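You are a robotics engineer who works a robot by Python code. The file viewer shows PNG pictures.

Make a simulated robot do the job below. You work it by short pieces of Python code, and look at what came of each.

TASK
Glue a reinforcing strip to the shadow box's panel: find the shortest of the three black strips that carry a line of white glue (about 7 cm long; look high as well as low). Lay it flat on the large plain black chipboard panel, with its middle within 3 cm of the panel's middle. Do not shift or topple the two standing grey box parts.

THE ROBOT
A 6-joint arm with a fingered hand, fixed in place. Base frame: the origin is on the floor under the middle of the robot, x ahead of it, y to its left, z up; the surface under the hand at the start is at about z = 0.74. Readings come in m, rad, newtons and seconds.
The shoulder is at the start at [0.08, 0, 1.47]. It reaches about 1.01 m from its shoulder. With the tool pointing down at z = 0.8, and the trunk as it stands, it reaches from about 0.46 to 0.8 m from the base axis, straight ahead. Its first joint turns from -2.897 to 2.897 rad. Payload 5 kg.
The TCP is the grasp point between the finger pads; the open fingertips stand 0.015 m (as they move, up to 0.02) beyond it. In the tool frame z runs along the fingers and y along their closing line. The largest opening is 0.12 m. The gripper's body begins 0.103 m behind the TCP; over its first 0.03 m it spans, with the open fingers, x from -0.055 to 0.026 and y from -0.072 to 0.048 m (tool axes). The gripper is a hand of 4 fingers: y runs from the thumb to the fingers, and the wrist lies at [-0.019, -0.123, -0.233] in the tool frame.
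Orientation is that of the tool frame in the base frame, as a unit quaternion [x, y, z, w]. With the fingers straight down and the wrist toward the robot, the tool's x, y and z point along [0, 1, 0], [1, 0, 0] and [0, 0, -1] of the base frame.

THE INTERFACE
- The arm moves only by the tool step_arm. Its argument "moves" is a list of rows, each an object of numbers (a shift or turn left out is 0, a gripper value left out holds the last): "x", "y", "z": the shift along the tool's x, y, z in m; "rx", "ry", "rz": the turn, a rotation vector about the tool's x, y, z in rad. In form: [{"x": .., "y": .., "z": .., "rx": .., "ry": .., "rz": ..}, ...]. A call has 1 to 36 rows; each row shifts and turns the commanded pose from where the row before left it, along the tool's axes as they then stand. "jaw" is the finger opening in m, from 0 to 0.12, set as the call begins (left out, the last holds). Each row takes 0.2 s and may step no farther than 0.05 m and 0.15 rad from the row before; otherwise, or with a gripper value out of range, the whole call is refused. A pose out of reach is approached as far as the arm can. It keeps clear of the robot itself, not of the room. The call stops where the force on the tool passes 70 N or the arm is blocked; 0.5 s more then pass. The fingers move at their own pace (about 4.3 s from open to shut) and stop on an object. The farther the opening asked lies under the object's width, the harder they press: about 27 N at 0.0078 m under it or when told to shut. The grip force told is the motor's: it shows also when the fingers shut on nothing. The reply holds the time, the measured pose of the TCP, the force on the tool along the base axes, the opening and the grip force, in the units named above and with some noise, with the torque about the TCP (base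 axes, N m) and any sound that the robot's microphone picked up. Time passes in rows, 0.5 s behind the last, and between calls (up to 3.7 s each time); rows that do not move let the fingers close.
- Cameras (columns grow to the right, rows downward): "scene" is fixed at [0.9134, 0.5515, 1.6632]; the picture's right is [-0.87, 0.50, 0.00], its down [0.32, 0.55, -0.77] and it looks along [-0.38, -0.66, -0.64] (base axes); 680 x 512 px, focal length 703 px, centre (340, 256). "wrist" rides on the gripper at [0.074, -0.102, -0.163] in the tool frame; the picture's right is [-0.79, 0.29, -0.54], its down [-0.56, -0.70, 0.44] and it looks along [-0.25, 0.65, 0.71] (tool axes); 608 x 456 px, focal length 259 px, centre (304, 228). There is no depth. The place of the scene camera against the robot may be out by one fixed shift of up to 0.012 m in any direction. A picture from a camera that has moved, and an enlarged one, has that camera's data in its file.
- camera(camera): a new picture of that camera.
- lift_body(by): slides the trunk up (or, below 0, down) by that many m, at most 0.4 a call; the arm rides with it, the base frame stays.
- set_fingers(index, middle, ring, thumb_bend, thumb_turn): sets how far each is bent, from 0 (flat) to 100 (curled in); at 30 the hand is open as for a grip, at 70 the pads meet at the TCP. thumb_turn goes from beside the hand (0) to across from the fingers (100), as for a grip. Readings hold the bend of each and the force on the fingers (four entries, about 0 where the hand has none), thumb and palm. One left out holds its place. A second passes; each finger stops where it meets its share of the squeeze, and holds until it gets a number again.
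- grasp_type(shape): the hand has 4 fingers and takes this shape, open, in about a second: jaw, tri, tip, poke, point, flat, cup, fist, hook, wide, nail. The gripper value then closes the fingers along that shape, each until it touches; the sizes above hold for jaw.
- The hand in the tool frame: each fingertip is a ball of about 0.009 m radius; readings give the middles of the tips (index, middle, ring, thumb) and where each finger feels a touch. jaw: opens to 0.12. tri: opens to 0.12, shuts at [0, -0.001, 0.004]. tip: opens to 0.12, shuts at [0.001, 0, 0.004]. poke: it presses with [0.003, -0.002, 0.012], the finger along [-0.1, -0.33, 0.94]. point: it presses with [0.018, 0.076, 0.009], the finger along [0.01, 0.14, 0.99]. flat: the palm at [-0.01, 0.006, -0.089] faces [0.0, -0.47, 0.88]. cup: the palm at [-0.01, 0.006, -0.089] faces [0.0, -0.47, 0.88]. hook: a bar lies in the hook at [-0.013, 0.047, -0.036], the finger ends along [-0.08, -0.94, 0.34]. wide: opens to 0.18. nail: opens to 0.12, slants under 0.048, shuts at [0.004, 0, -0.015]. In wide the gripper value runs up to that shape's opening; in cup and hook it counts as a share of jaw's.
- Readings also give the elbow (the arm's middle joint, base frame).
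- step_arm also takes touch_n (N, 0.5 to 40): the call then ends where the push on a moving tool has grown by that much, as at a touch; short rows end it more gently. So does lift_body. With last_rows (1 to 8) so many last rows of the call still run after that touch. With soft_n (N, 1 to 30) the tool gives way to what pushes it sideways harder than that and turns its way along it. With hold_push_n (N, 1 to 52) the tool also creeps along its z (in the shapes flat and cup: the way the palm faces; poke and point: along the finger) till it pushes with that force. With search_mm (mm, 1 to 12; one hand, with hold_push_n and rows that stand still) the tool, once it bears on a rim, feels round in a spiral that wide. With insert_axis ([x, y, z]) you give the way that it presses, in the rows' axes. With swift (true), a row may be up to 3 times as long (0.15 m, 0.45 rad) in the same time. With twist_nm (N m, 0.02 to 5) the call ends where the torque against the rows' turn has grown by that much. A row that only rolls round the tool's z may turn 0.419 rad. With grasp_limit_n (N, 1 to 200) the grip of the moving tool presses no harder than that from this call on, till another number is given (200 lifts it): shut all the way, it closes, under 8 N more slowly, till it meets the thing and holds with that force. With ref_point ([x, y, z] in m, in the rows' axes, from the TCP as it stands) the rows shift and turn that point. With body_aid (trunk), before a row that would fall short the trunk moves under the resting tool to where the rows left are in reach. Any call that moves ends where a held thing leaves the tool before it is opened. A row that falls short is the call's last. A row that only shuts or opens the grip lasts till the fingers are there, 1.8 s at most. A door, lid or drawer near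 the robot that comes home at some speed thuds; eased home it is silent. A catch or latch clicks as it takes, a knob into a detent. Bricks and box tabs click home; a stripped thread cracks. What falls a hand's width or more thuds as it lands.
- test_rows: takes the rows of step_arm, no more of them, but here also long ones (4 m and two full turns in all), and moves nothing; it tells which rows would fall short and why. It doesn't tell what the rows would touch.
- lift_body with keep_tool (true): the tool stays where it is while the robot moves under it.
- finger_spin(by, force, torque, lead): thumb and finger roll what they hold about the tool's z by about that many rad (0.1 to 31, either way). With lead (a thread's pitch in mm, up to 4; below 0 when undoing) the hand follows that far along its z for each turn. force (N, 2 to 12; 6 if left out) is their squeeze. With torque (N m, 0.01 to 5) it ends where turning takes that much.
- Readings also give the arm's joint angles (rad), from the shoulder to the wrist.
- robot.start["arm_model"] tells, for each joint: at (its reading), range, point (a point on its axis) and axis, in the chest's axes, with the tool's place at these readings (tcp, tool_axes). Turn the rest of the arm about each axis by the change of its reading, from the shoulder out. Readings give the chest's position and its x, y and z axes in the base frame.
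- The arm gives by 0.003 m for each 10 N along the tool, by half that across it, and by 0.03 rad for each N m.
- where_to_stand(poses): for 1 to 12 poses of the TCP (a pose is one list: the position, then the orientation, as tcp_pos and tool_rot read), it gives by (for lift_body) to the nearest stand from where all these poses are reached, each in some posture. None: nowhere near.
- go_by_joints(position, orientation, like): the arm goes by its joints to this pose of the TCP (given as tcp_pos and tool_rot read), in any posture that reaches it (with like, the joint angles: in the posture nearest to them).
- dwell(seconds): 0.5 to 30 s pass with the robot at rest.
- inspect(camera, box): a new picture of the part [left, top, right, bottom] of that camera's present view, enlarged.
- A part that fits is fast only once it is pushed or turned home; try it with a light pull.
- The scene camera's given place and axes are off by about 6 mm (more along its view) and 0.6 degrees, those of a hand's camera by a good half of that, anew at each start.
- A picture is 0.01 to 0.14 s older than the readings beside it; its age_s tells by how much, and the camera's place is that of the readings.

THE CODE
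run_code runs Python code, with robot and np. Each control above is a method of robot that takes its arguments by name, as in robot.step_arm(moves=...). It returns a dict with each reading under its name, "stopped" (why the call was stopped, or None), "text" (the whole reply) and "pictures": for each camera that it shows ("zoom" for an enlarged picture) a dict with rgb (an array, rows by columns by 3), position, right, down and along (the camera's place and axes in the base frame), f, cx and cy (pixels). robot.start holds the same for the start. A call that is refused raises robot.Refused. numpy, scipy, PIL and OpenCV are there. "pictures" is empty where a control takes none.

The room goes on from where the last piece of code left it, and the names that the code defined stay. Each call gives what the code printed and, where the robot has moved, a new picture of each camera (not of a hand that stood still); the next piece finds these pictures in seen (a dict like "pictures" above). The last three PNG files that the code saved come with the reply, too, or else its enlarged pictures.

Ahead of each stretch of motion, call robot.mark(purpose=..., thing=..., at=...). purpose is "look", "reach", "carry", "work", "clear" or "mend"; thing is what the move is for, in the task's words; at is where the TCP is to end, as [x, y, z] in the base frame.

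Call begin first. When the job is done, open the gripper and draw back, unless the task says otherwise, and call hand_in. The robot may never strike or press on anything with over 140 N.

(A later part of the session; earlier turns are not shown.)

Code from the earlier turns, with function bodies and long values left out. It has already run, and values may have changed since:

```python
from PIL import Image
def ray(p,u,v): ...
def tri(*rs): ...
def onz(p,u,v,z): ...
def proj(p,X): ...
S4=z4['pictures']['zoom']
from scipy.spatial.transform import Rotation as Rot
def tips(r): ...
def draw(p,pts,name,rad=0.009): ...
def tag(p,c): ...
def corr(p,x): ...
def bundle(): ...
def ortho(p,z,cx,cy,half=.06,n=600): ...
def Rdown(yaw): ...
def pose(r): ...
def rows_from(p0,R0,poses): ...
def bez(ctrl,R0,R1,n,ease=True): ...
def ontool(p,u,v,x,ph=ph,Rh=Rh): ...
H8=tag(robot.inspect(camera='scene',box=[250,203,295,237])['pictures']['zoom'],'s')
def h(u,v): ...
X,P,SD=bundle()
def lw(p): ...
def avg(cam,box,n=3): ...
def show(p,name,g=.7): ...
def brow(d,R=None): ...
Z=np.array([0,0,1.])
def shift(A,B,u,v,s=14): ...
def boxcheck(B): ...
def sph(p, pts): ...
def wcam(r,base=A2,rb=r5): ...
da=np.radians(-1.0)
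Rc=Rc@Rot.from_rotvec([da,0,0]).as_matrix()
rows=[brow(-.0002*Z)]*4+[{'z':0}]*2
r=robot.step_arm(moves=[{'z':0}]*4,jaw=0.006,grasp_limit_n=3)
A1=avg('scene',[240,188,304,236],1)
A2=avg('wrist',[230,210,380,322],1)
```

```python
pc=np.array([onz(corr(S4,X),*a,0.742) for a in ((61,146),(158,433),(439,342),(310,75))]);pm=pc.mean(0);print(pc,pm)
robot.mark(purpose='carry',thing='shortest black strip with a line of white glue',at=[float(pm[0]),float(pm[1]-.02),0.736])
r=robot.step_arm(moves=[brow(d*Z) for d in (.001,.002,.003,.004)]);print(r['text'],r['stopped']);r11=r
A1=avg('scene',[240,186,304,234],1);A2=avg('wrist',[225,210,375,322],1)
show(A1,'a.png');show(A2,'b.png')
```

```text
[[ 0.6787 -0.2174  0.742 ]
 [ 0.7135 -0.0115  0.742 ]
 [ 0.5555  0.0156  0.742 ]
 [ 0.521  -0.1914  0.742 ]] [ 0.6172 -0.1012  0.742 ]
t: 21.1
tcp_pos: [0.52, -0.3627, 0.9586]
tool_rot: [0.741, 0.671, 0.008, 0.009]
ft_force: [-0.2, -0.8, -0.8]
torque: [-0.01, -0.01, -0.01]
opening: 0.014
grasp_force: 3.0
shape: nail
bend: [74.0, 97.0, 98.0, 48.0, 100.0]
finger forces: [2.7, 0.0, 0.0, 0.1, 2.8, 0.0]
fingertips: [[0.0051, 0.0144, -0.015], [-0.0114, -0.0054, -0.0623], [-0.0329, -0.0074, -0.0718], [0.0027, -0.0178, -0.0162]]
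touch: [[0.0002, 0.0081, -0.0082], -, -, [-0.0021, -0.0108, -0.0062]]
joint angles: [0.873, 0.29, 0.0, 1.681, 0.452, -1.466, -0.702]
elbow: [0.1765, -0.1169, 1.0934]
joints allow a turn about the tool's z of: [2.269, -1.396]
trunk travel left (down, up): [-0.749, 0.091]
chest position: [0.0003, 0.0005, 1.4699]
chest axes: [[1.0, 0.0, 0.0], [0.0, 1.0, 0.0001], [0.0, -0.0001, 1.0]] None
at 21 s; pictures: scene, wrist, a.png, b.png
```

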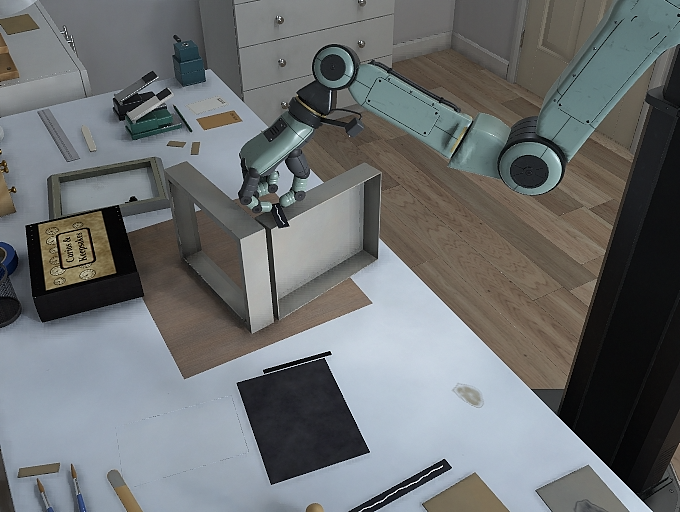

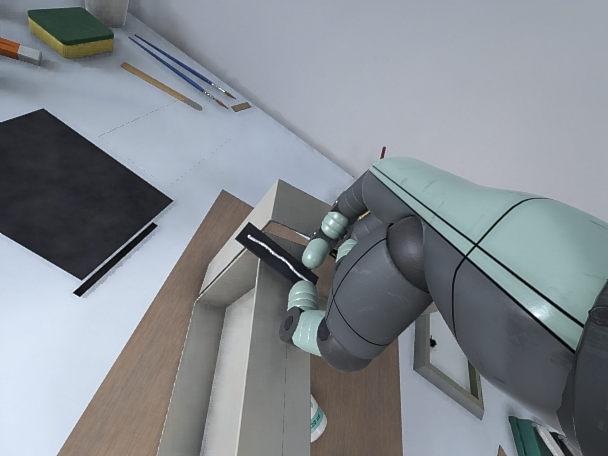

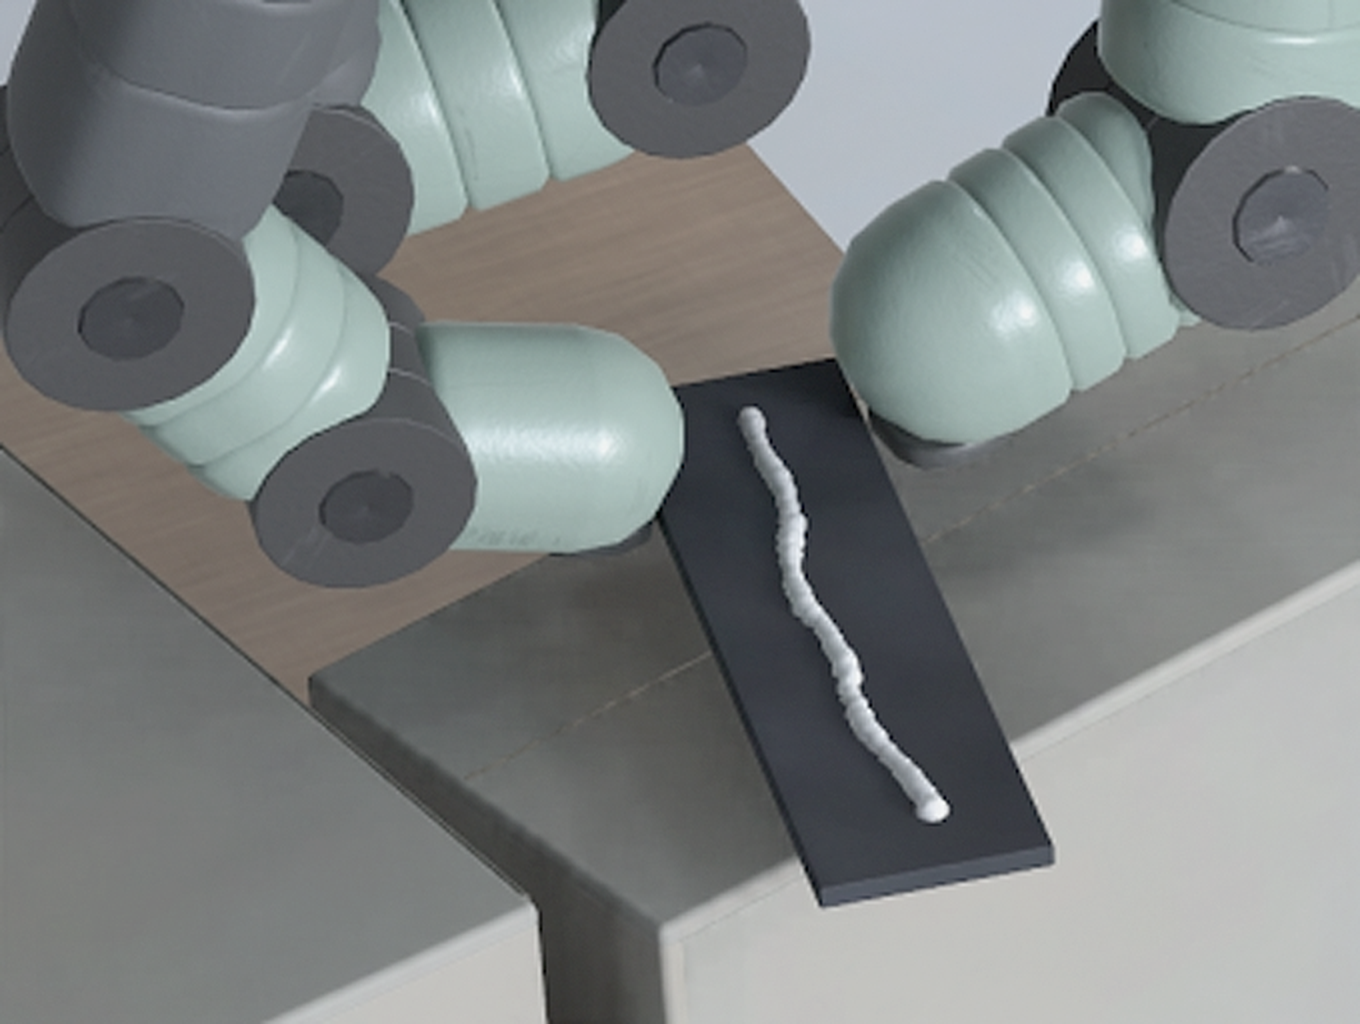

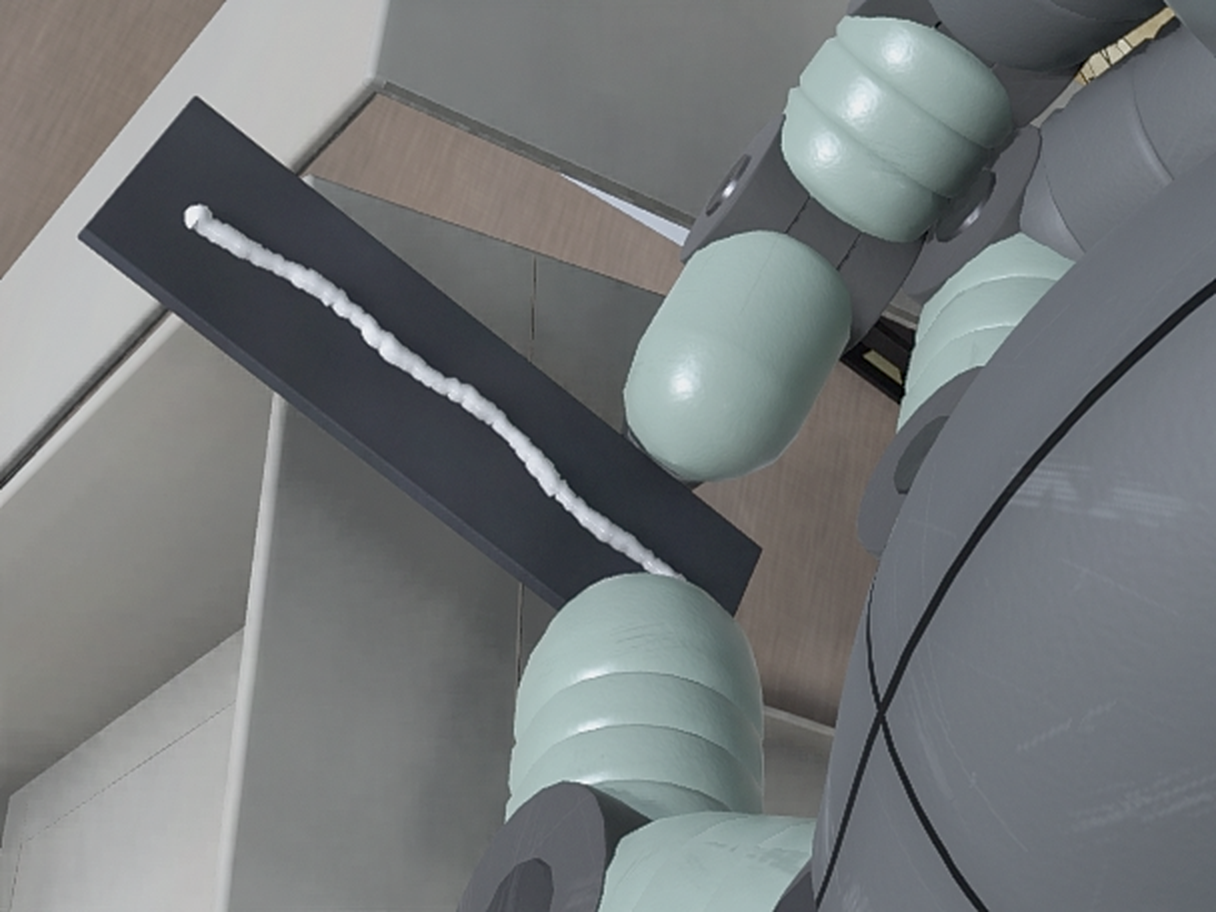

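```python
a1,a2=corr(A1,X),corr(A2,X);p11,R11=pose(r11)
Q={}
for n,a,b in (('nl',(820,890),(195,95)),('nr',(1054,845),(85,224)),('g2',(932,809),(198,217))):
    Q[n],e=tri(ray(a1,*h(*a)),ray(a2,*h(*b)));print(n,Q[n],R11.T@(Q[n]-p11),e)
Q['fl']=onz(a2,*h(762,548),Q['nl'][2]);print(Q['fl'],np.linalg.norm(Q['fl']-Q['nl']))
sc=(Q['fl']+Q['nr'])/2;sct=R11.T@(sc-p11);d=Q['nl']-Q['fl'];hs=np.arctan2(d[1],d[0]);dp=pc[1]+pc[2]-pc[0]-pc[3];hp=np.arctan2(dp[1],dp[0])
print(sct,np.degrees([hs,hp]))
Rp=Rot.from_rotvec([0,0,hp-hs]).as_matrix()@Rc
pp=pm+[0,0,.002]-Rp@sct;print(pp)
above=pp+[0,0,0.014]
path=bez([p11,p11+[0,0,.07],p11+[.03,.13,.07],[pp[0],pp[1],1.0],[pp[0],pp[1],.86],above],Rc,Rp,30)
rows=rows_from(p11,Rc,path)
for (p,R),w in zip(path,rows): print(p,round(np.linalg.norm([w['x'],w['y'],w['z']]),3))
print(robot.test_rows(moves=rows+[brow(-.02*Z,Rp)])['text'])
qp=[float(v) for v in Rot.from_matrix(Rp).as_quat()]
print(robot.where_to_stand(poses=[[*map(float,pp-.005*Z),*qp]])['text'])
```

```text
nl [ 0.5407 -0.304   0.9647] [ 0.0605  0.0149 -0.0057] [np.float64(0.00035194074449317405), np.float64(0.00035194074449307393)]
nr [ 0.5223 -0.2998  0.9649] [ 0.0628 -0.0037 -0.0064] [np.float64(0.00019014105950763377), np.float64(0.00019014105950769237)]
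g2 [ 0.5286 -0.3086  0.9651] [ 0.0547  0.0033 -0.0064] [np.float64(0.00031216699465869325), np.float64(0.00031216699465883344)]
[ 0.5257 -0.3721  0.9647] 0.06968636031122281
[ 0.027   0.0015 -0.0062] [77.6029 80.4709]
[ 0.6146 -0.1281  0.7378]
[ 0.52   -0.3627  0.9597] 0.001
[ 0.52   -0.3625  0.9629] 0.003
[ 0.5202 -0.3617  0.9679] 0.005
[ 0.5207 -0.3598  0.974 ] 0.006
[ 0.5216 -0.3562  0.9808] 0.008
[ 0.5232 -0.3503  0.9878] 0.009
[ 0.5257 -0.3419  0.9944] 0.011
[ 0.529  -0.3307  1.0002] 0.013
[ 0.5335 -0.3168  1.0045] 0.015
[ 0.5389 -0.3006  1.0071] 0.017
[ 0.5454 -0.2824  1.0075] 0.019
[ 0.5527 -0.263   1.0055] 0.021
[ 0.5605 -0.2431  1.0007] 0.022
[ 0.5686 -0.2234  0.9931] 0.023
[ 0.5767 -0.2048  0.9825] 0.023
[ 0.5844 -0.1877  0.9691] 0.023
[ 0.5914 -0.1728  0.953 ] 0.023
[ 0.5976 -0.1602  0.9346] 0.023
[ 0.6027 -0.1501  0.9145] 0.023
[ 0.6068 -0.1423  0.8932] 0.023
[ 0.6098 -0.1367  0.8714] 0.023
[ 0.6119 -0.1329  0.8498] 0.022
[ 0.6132 -0.1305  0.8291] 0.021
[ 0.614  -0.1292  0.81  ] 0.019
[ 0.6144 -0.1285  0.7931] 0.017
[ 0.6146 -0.1282  0.7787] 0.014
[ 0.6146 -0.1281  0.7672] 0.012
[ 0.6146 -0.1281  0.7587] 0.008
[ 0.6146 -0.1281  0.7536] 0.005
[ 0.6146 -0.1281  0.7518] 0.002
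every row is in reach
fingertips at the last pose, as now bent (base frame): [[0.631, -0.125, 0.746], [0.609, -0.139, 0.793], [0.605, -0.161, 0.803], [0.598, -0.125, 0.747]]
by: -0.1
at 21 s; pictures: scene, wrist
```

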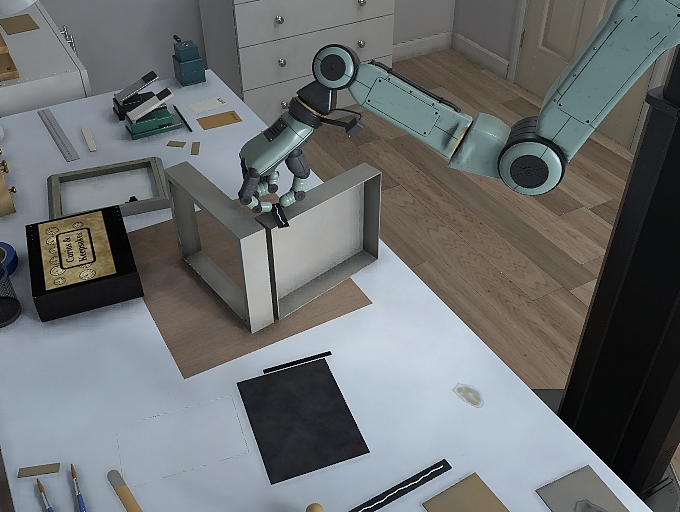

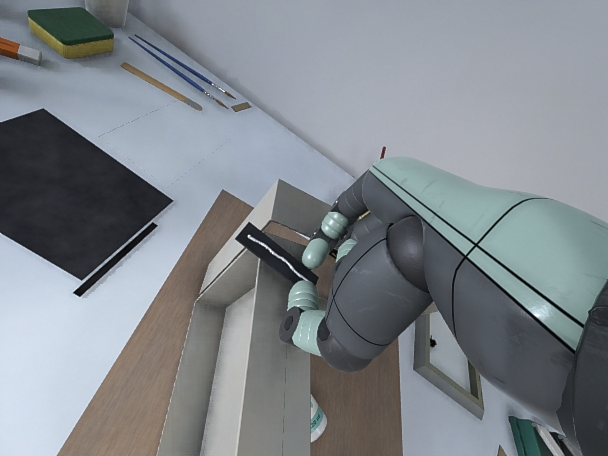

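```python
robot.mark(purpose='carry',thing='shortest black strip with a line of white glue',at=[float(v) for v in pp])
r=robot.step_arm(moves=rows);print(r['text'],r['stopped']);r12=r;Rc=Rp
A1=avg('scene',[225,345,385,495],1);A2=avg('wrist',[100,120,460,390],1)
show(A1,'a.png');show(A2,'b.png')
```

```text
t: 27.5
tcp_pos: [0.6163, -0.1281, 0.7515]
tool_rot: [0.724, 0.69, 0.008, 0.012]
ft_force: [-1.2, 0.0, 0.6]
torque: [0.01, 0.0, 0.04]
opening: 0.014
grasp_force: 3.0
shape: nail
bend: [74.0, 97.0, 98.0, 48.0, 100.0]
finger forces: [2.5, 0.0, 0.0, 0.0, 2.4, 0.1]
fingertips: [[0.0051, 0.0144, -0.015], [-0.0114, -0.0054, -0.0623], [-0.0329, -0.0074, -0.0718], [0.0027, -0.0178, -0.0162]]
touch: [[-0.001, 0.0075, -0.008], -, -, [-0.0018, -0.0112, -0.0076]]
joint angles: [0.333, 0.154, 0.0, 1.258, 0.248, -0.771, -0.407]
elbow: [0.1745, -0.032, 1.0723]
joints allow a turn about the tool's z of: [1.92, -1.222]
trunk travel left (down, up): [-0.749, 0.091]
chest position: [0.0003, 0.0006, 1.47]
chest axes: [[1.0, 0.0, -0.0001], [0.0, 1.0, 0.0001], [0.0001, -0.0001, 1.0]] None
at 28 s; pictures: scene, wrist, a.png, b.png
```

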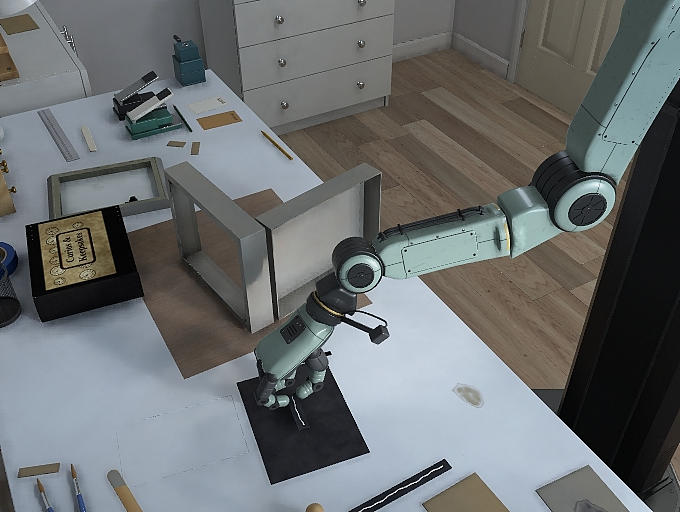

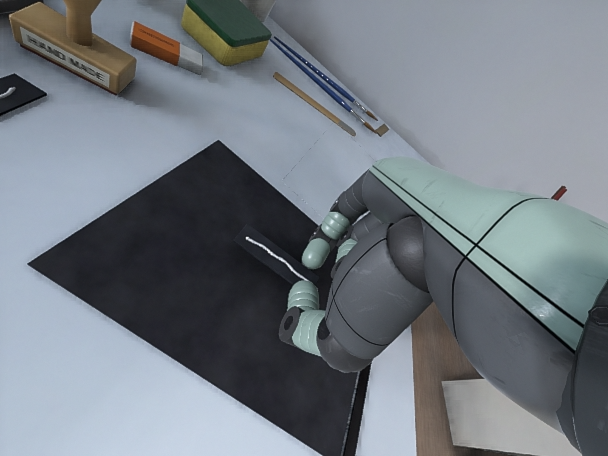

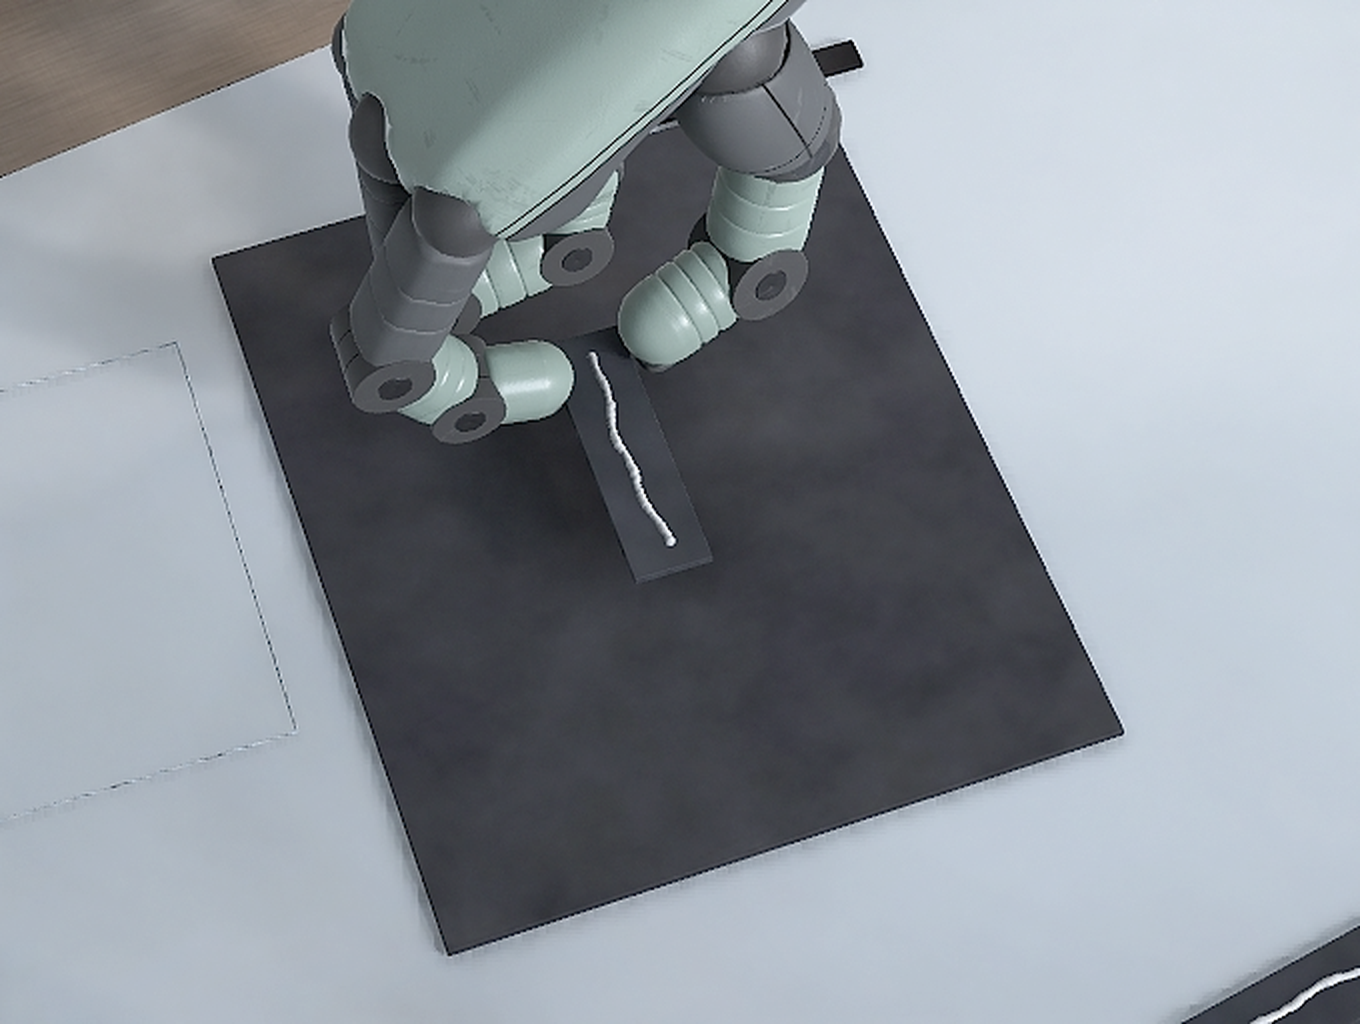

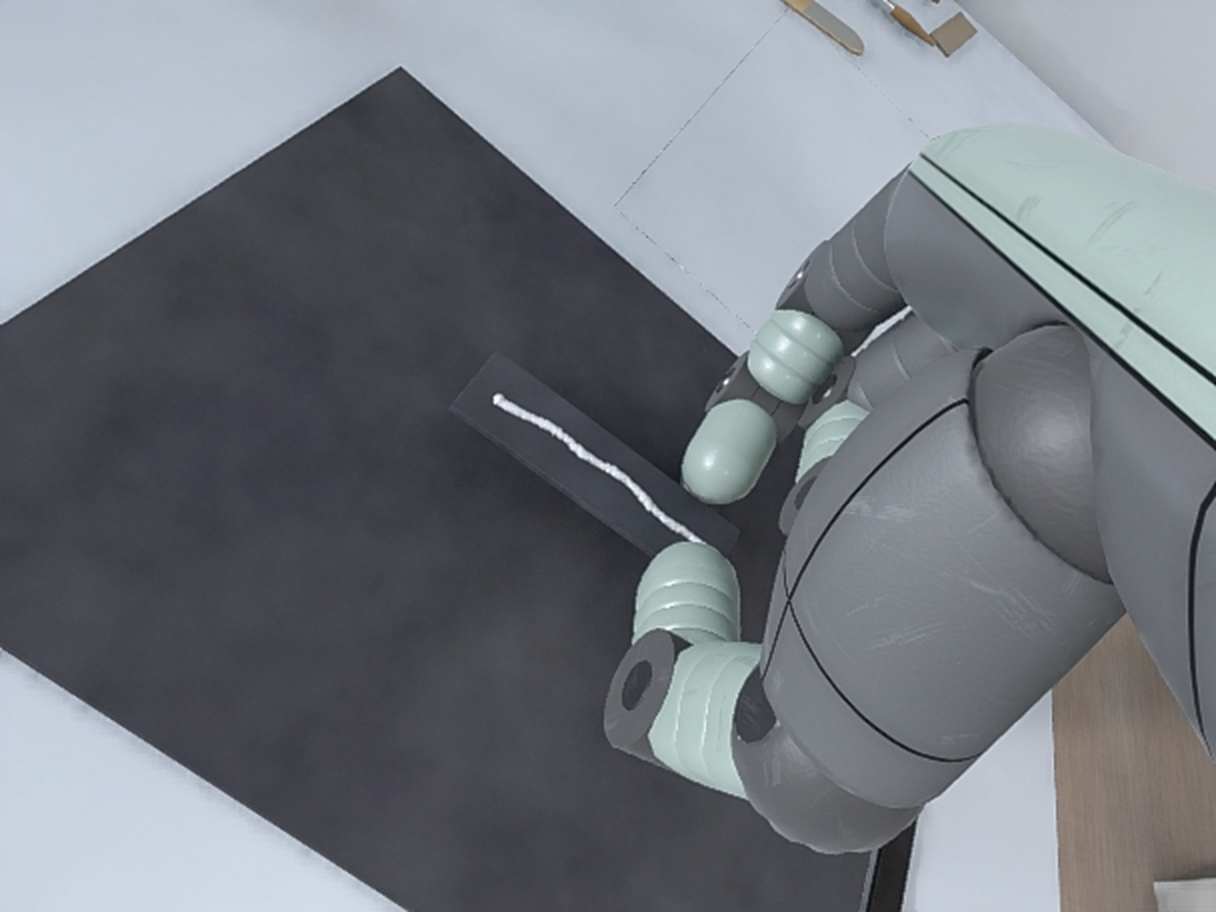

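```python
a1,a2=corr(A1,X),corr(A2,X)
for n,a,b in (('p2',(448,952),(401,66)),('g2',(670,541),(499,400)),('nr',(712,555),(453,402))):
    print(n,tri(ray(a1,*h(*a)),ray(a2,*h(*b))))
rows=[brow(-d*Z) for d in (.004,.004,.003,.0015,.001,.0007,.0007,.0007,.0007,.0007,.0007)]
r=robot.step_arm(moves=rows,touch_n=1.0);print(r['text'],r['stopped']);r13=r
A1=avg('scene',[250,365,350,440],1);A2=avg('wrist',[225,210,375,322],1)
show(A1,'a.png');show(A2,'b.png')
```

```text
p2 (array([ 0.7132, -0.0108,  0.7413]), [np.float64(0.0003570254821982946), np.float64(0.0003570254821982981)])
g2 (array([ 0.6242, -0.074 ,  0.7549]), [np.float64(0.00023771432323197578), np.float64(0.0002377143232318469)])
nr (array([ 0.6177, -0.0655,  0.7551]), [np.float64(0.00023066176076110361), np.float64(0.00023066176076110223)])
t: 29.9
tcp_pos: [0.6153, -0.1289, 0.7359]
tool_rot: [0.724, 0.69, 0.008, 0.012]
ft_force: [0.4, 1.0, 1.3]
torque: [-0.01, -0.01, 0.0]
opening: 0.0128
grasp_force: 3.2
shape: nail
bend: [74.0, 97.0, 98.0, 48.0, 100.0]
finger forces: [2.8, 0.1, 0.0, 0.0, 3.4, 0.1]
fingertips: [[0.0051, 0.0144, -0.015], [-0.0114, -0.0054, -0.0623], [-0.0329, -0.0074, -0.0718], [0.002, -0.0184, -0.0158]]
touch: [[-0.001, 0.0081, -0.0085], -, -, [-0.0024, -0.0132, -0.0068]]
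joint angles: [0.333, 0.166, 0.0, 1.194, 0.26, -0.723, -0.426]
elbow: [0.1792, -0.0338, 1.0745]
joints allow a turn about the tool's z of: [1.745, -1.222]
trunk travel left (down, up): [-0.749, 0.091]
chest position: [0.0001, 0.0008, 1.47]
chest axes: [[1.0, 0.0001, 0.0001], [-0.0001, 1.0, -0.0001], [-0.0001, 0.0001, 1.0]]
stopped in row 9: the force on the tool changed by as much as was asked; the commanded pose now lies on the row's line, as far along as the tool got stopped in row 9: the force on the tool changed by as much as was asked; the commanded pose now lies on the row's line, as far along as the tool got
at 30 s; pictures: scene, wrist, a.png, b.png
```

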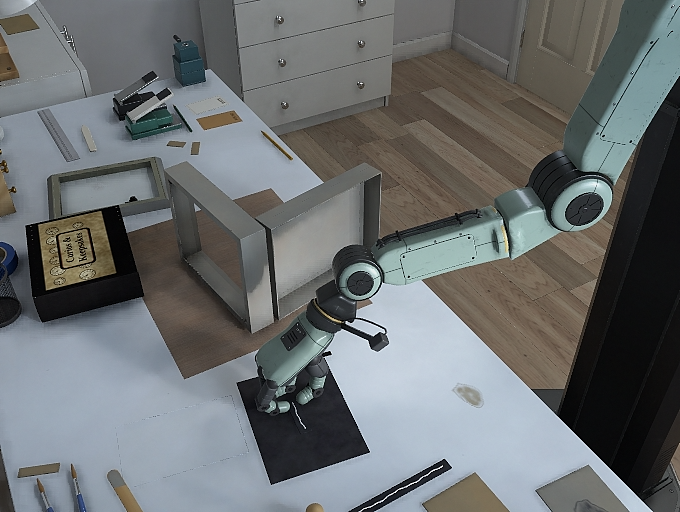

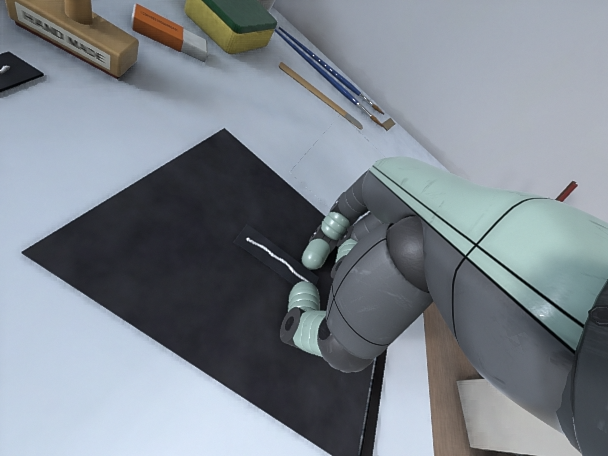

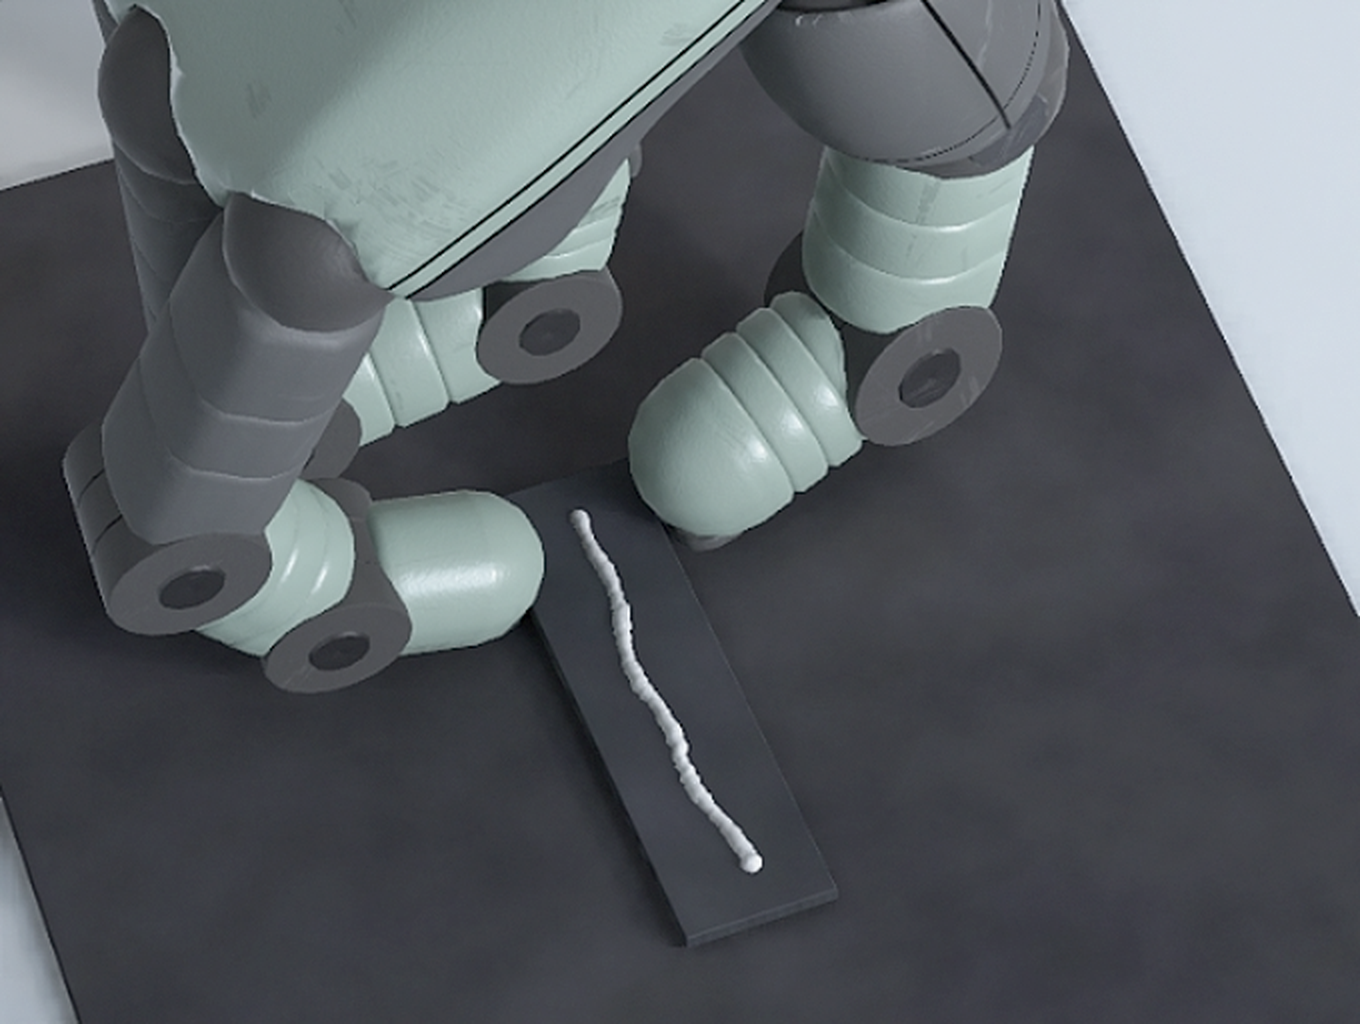

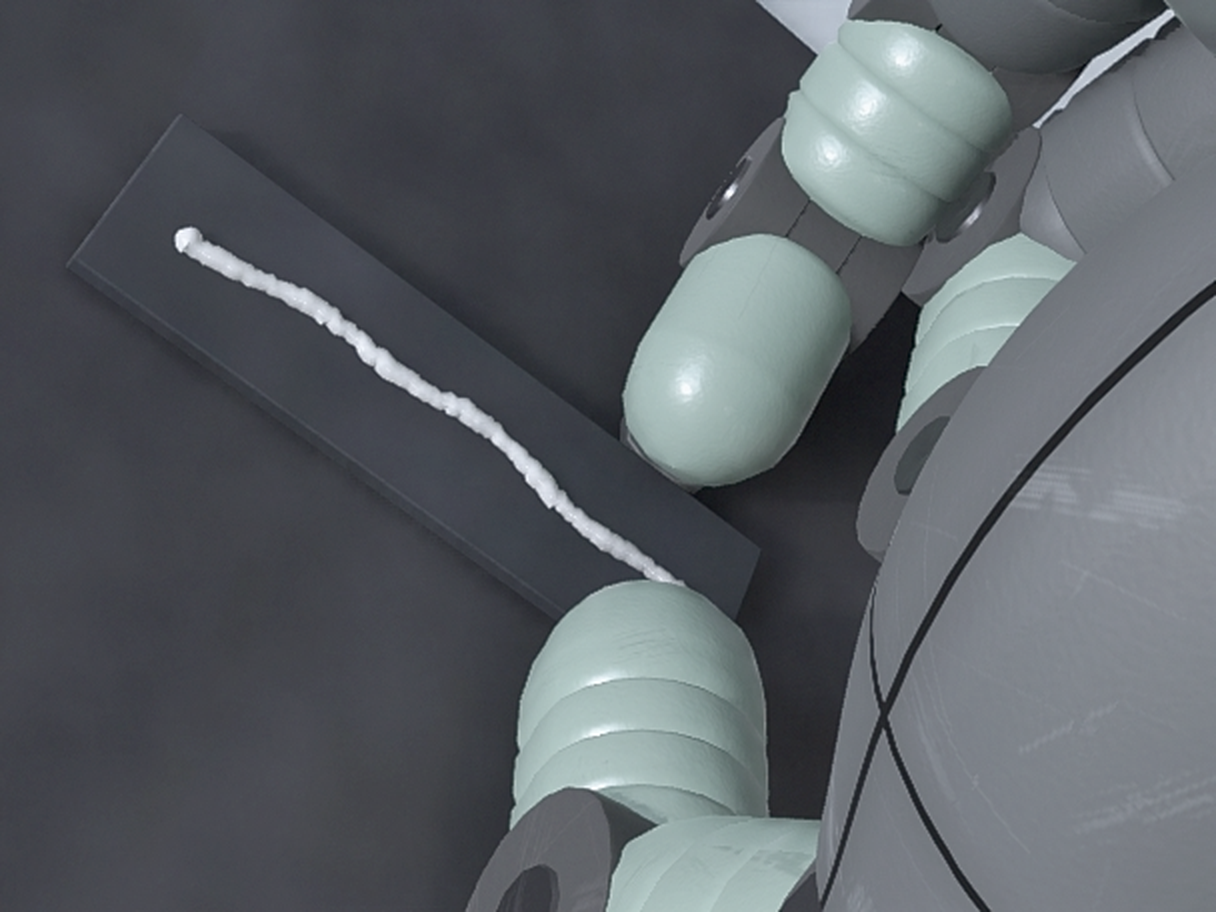

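```python
p13,_=pose(r13);end=p13+[-.04,0,.17]
robot.mark(purpose='clear',thing='shortest black strip with a line of white glue',at=[float(v) for v in end])
pa=p13+.001*Z
rows=[brow(.0005*Z),brow(.0005*Z),{'z':0}]+rows_from(pa,Rc,bez([pa,pa+.1*Z,end],Rc,Rc,12))
r=robot.step_arm(moves=rows,jaw=0.04);print(r['text'],r['stopped']);r14=r
A1=avg('scene',[215,345,415,495],1);A2=avg('wrist',[100,220,400,445],1)
show(A1,'a.png');show(A2,'b.png')
B3=robot.inspect(camera='scene',box=[140,130,420,340])['pictures']['zoom'];boxcheck(B3);Image.fromarray(B3['rgb']).save('c.png')
```

```text
t: 34.4
tcp_pos: [0.5764, -0.1279, 0.906]
tool_rot: [0.725, 0.689, 0.007, 0.012]
ft_force: [0.5, 0.9, 0.6]
torque: [0.0, 0.02, -0.03]
opening: 0.0396
grasp_force: 0.1
shape: nail
bend: [67.0, 93.0, 95.0, 48.0, 100.0]
finger forces: [0.0, 0.1, 0.1, 0.0, 0.0, 0.0]
fingertips: [[0.0021, 0.0296, -0.0149], [-0.0106, -0.0053, -0.0567], [-0.0328, -0.0081, -0.0647], [0.0026, -0.03, -0.0154]]
joint angles: [0.365, 0.044, 0.0, 1.848, 0.201, -1.248, -0.318]
elbow: [0.1345, -0.0184, 1.0619]
joints allow a turn about the tool's z of: [1.92, -1.745]
trunk travel left (down, up): [-0.749, 0.091]
chest position: [0.0003, 0.0006, 1.47]
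chest axes: [[1.0, 0.0, -0.0001], [0.0, 1.0, 0.0001], [0.0001, -0.0001, 1.0]] None
tray tr [ 10.36 -12.39   0.41]
tray trb [3.99 0.31 0.28]
tray br [-0.03  0.1   1.  ]
tray bl [-4.21 13.25  0.45]
frame fr [0.   0.02 1.  ]
fr b2 [0.   0.03 1.  ]
fr t2 [ 0.19 -0.22  1.  ]
at 34 s; pictures: scene, wrist, a.png, b.png, c.png
```

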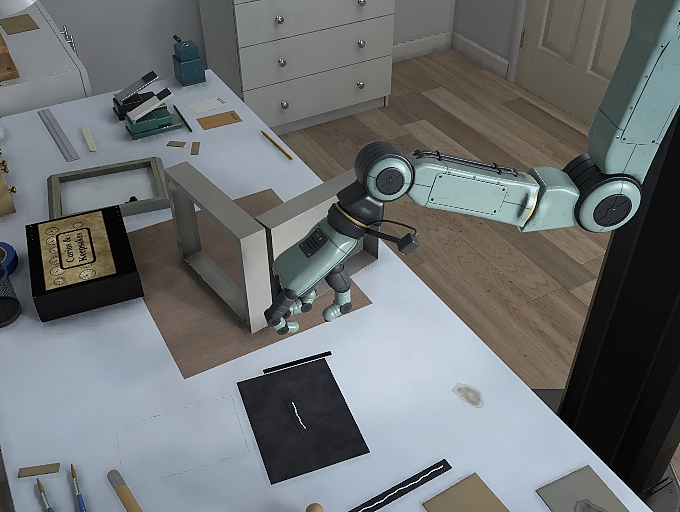

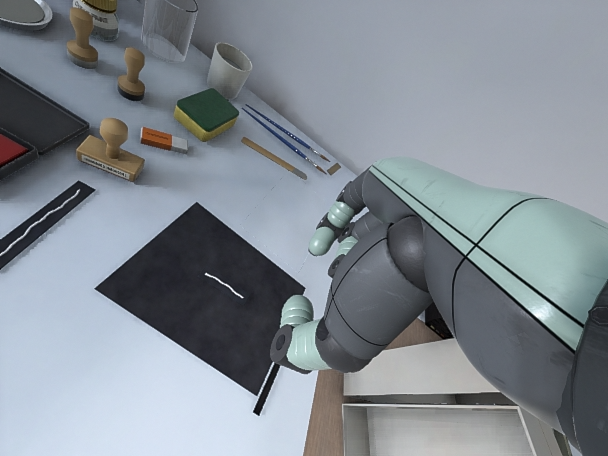

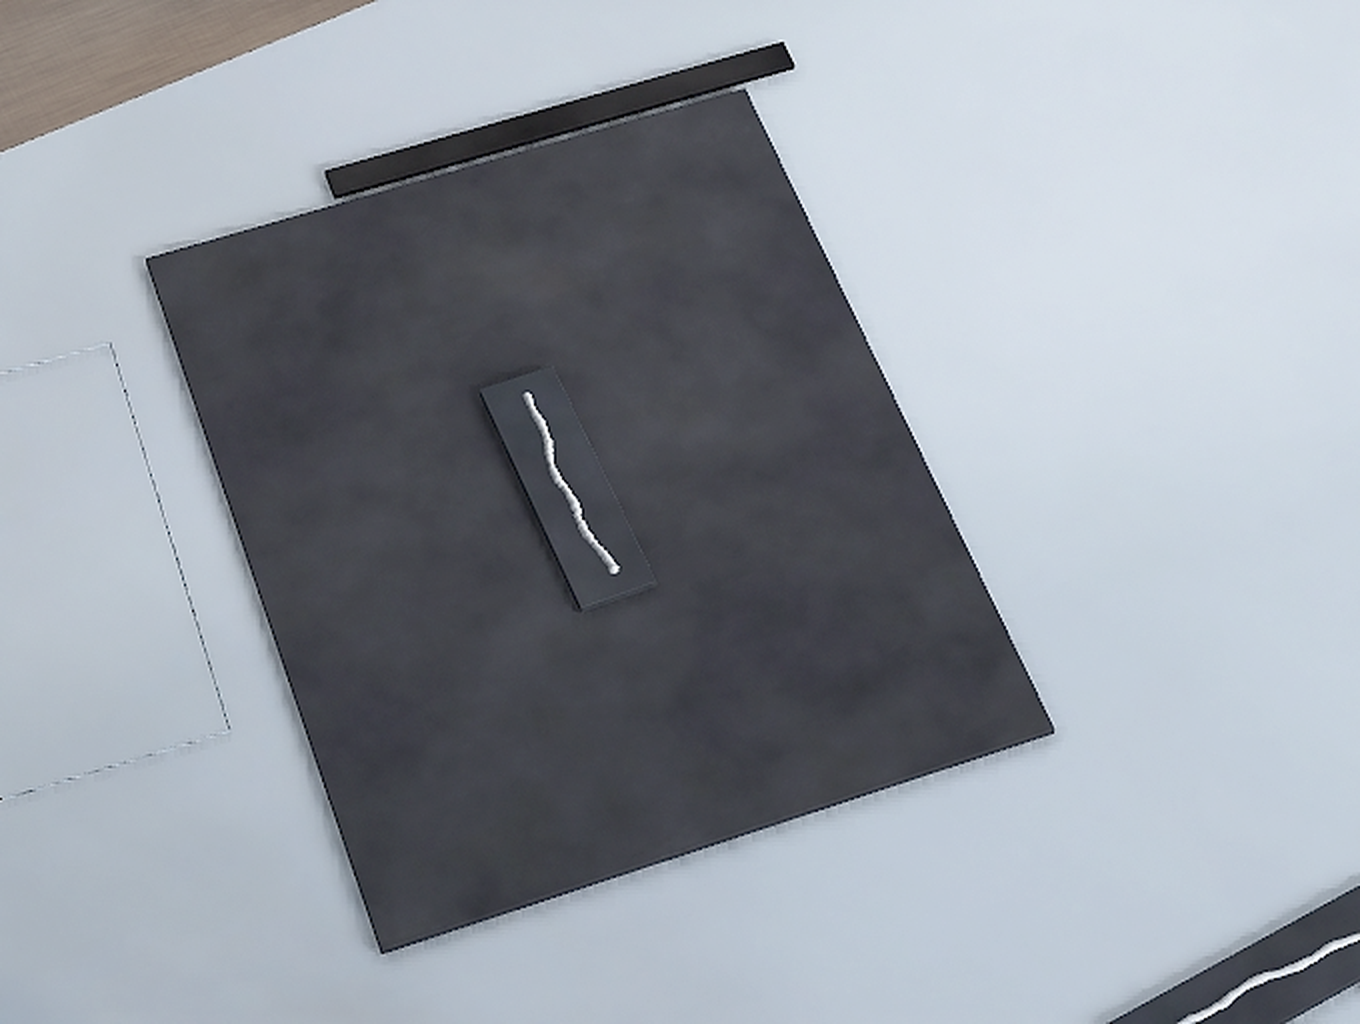

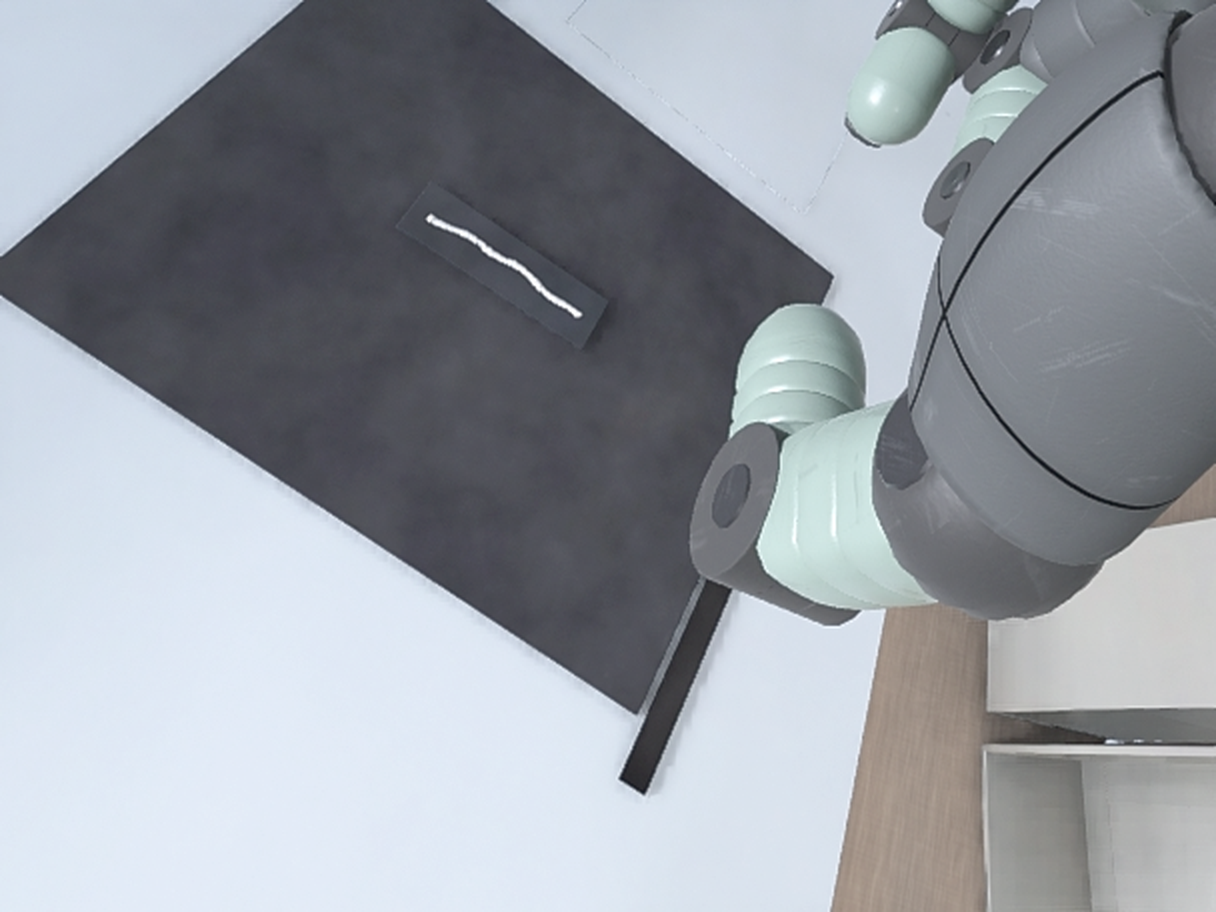

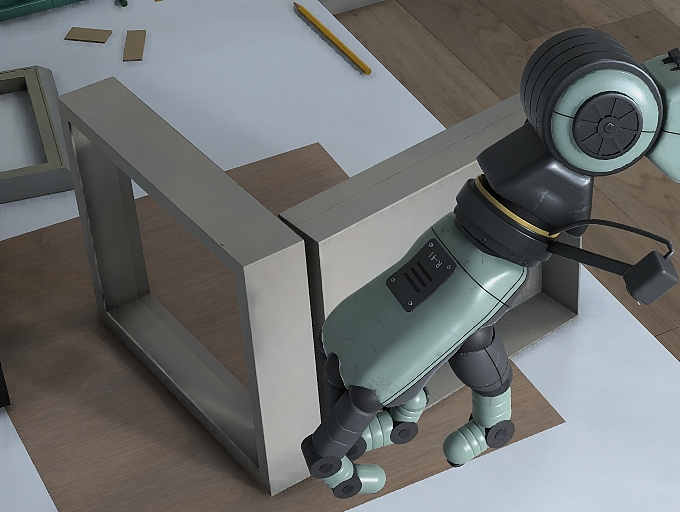

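```python
a1,a2=corr(A1,X),corr(A2,X)
pn=np.array([onz(a1,*h(*u),.742) for u in ((146,259),(382,950),(1054,730),(745,90))])
st=np.array([onz(a1,*h(*u),.744) for u in ((481,387),(551,365),(656,581),(582,606))])
print(pn.mean(0),pm,st.mean(0),np.linalg.norm((pn.mean(0)-st.mean(0))[:2]))
for a,b in (((528,397),(578,315)),((614,569),(430,219))): print(tri(ray(a1,*h(*a)),ray(a2,*h(*b))))
E=robot.inspect(camera='scene',box=[250,203,295,237])['pictures']['zoom']
print(shift(H8['rgb'],E['rgb'],90,210,16))
Image.fromarray(np.hstack([H8['rgb'],E['rgb']])).save('a.png')
```

```text
[ 0.6171 -0.1008  0.742 ] [ 0.6172 -0.1012  0.742 ] [ 0.6202 -0.1012  0.744 ] 0.0030523386863967757
(array([ 0.6152, -0.1301,  0.7412]), [np.float64(0.0006171663412501539), np.float64(0.0006171663412501533)])
(array([ 0.621 , -0.0738,  0.7418]), [np.float64(0.0008825038621778326), np.float64(0.0008825038621778294)])
[2.38 2.39 0.99]
at 34 s; pictures: a.png
```

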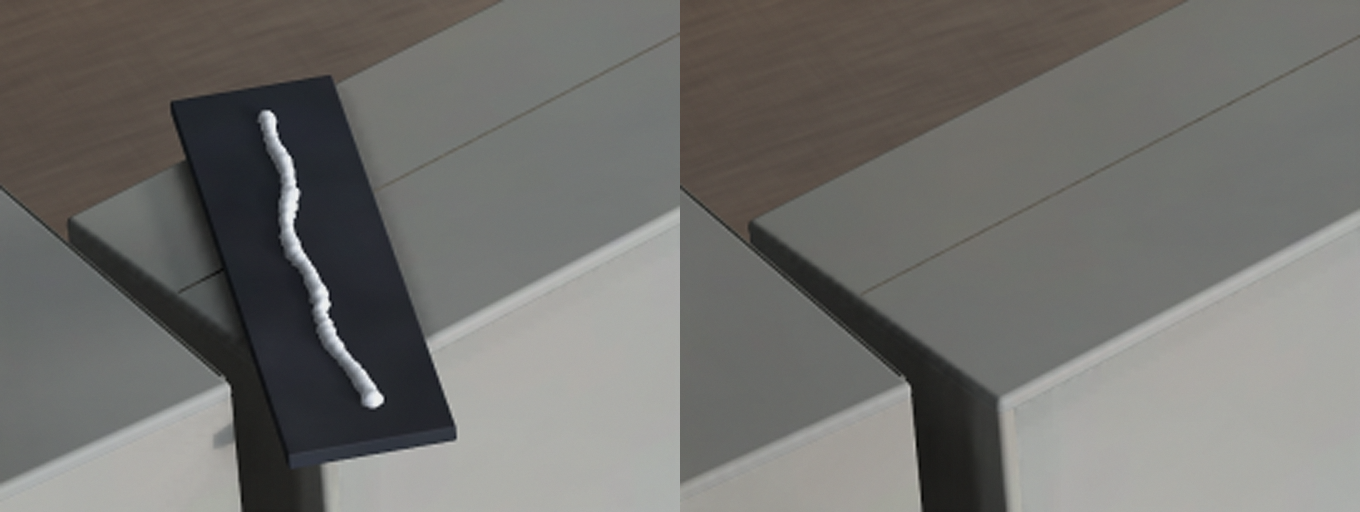

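Request:
hand_in()

```text
Handed in.
```

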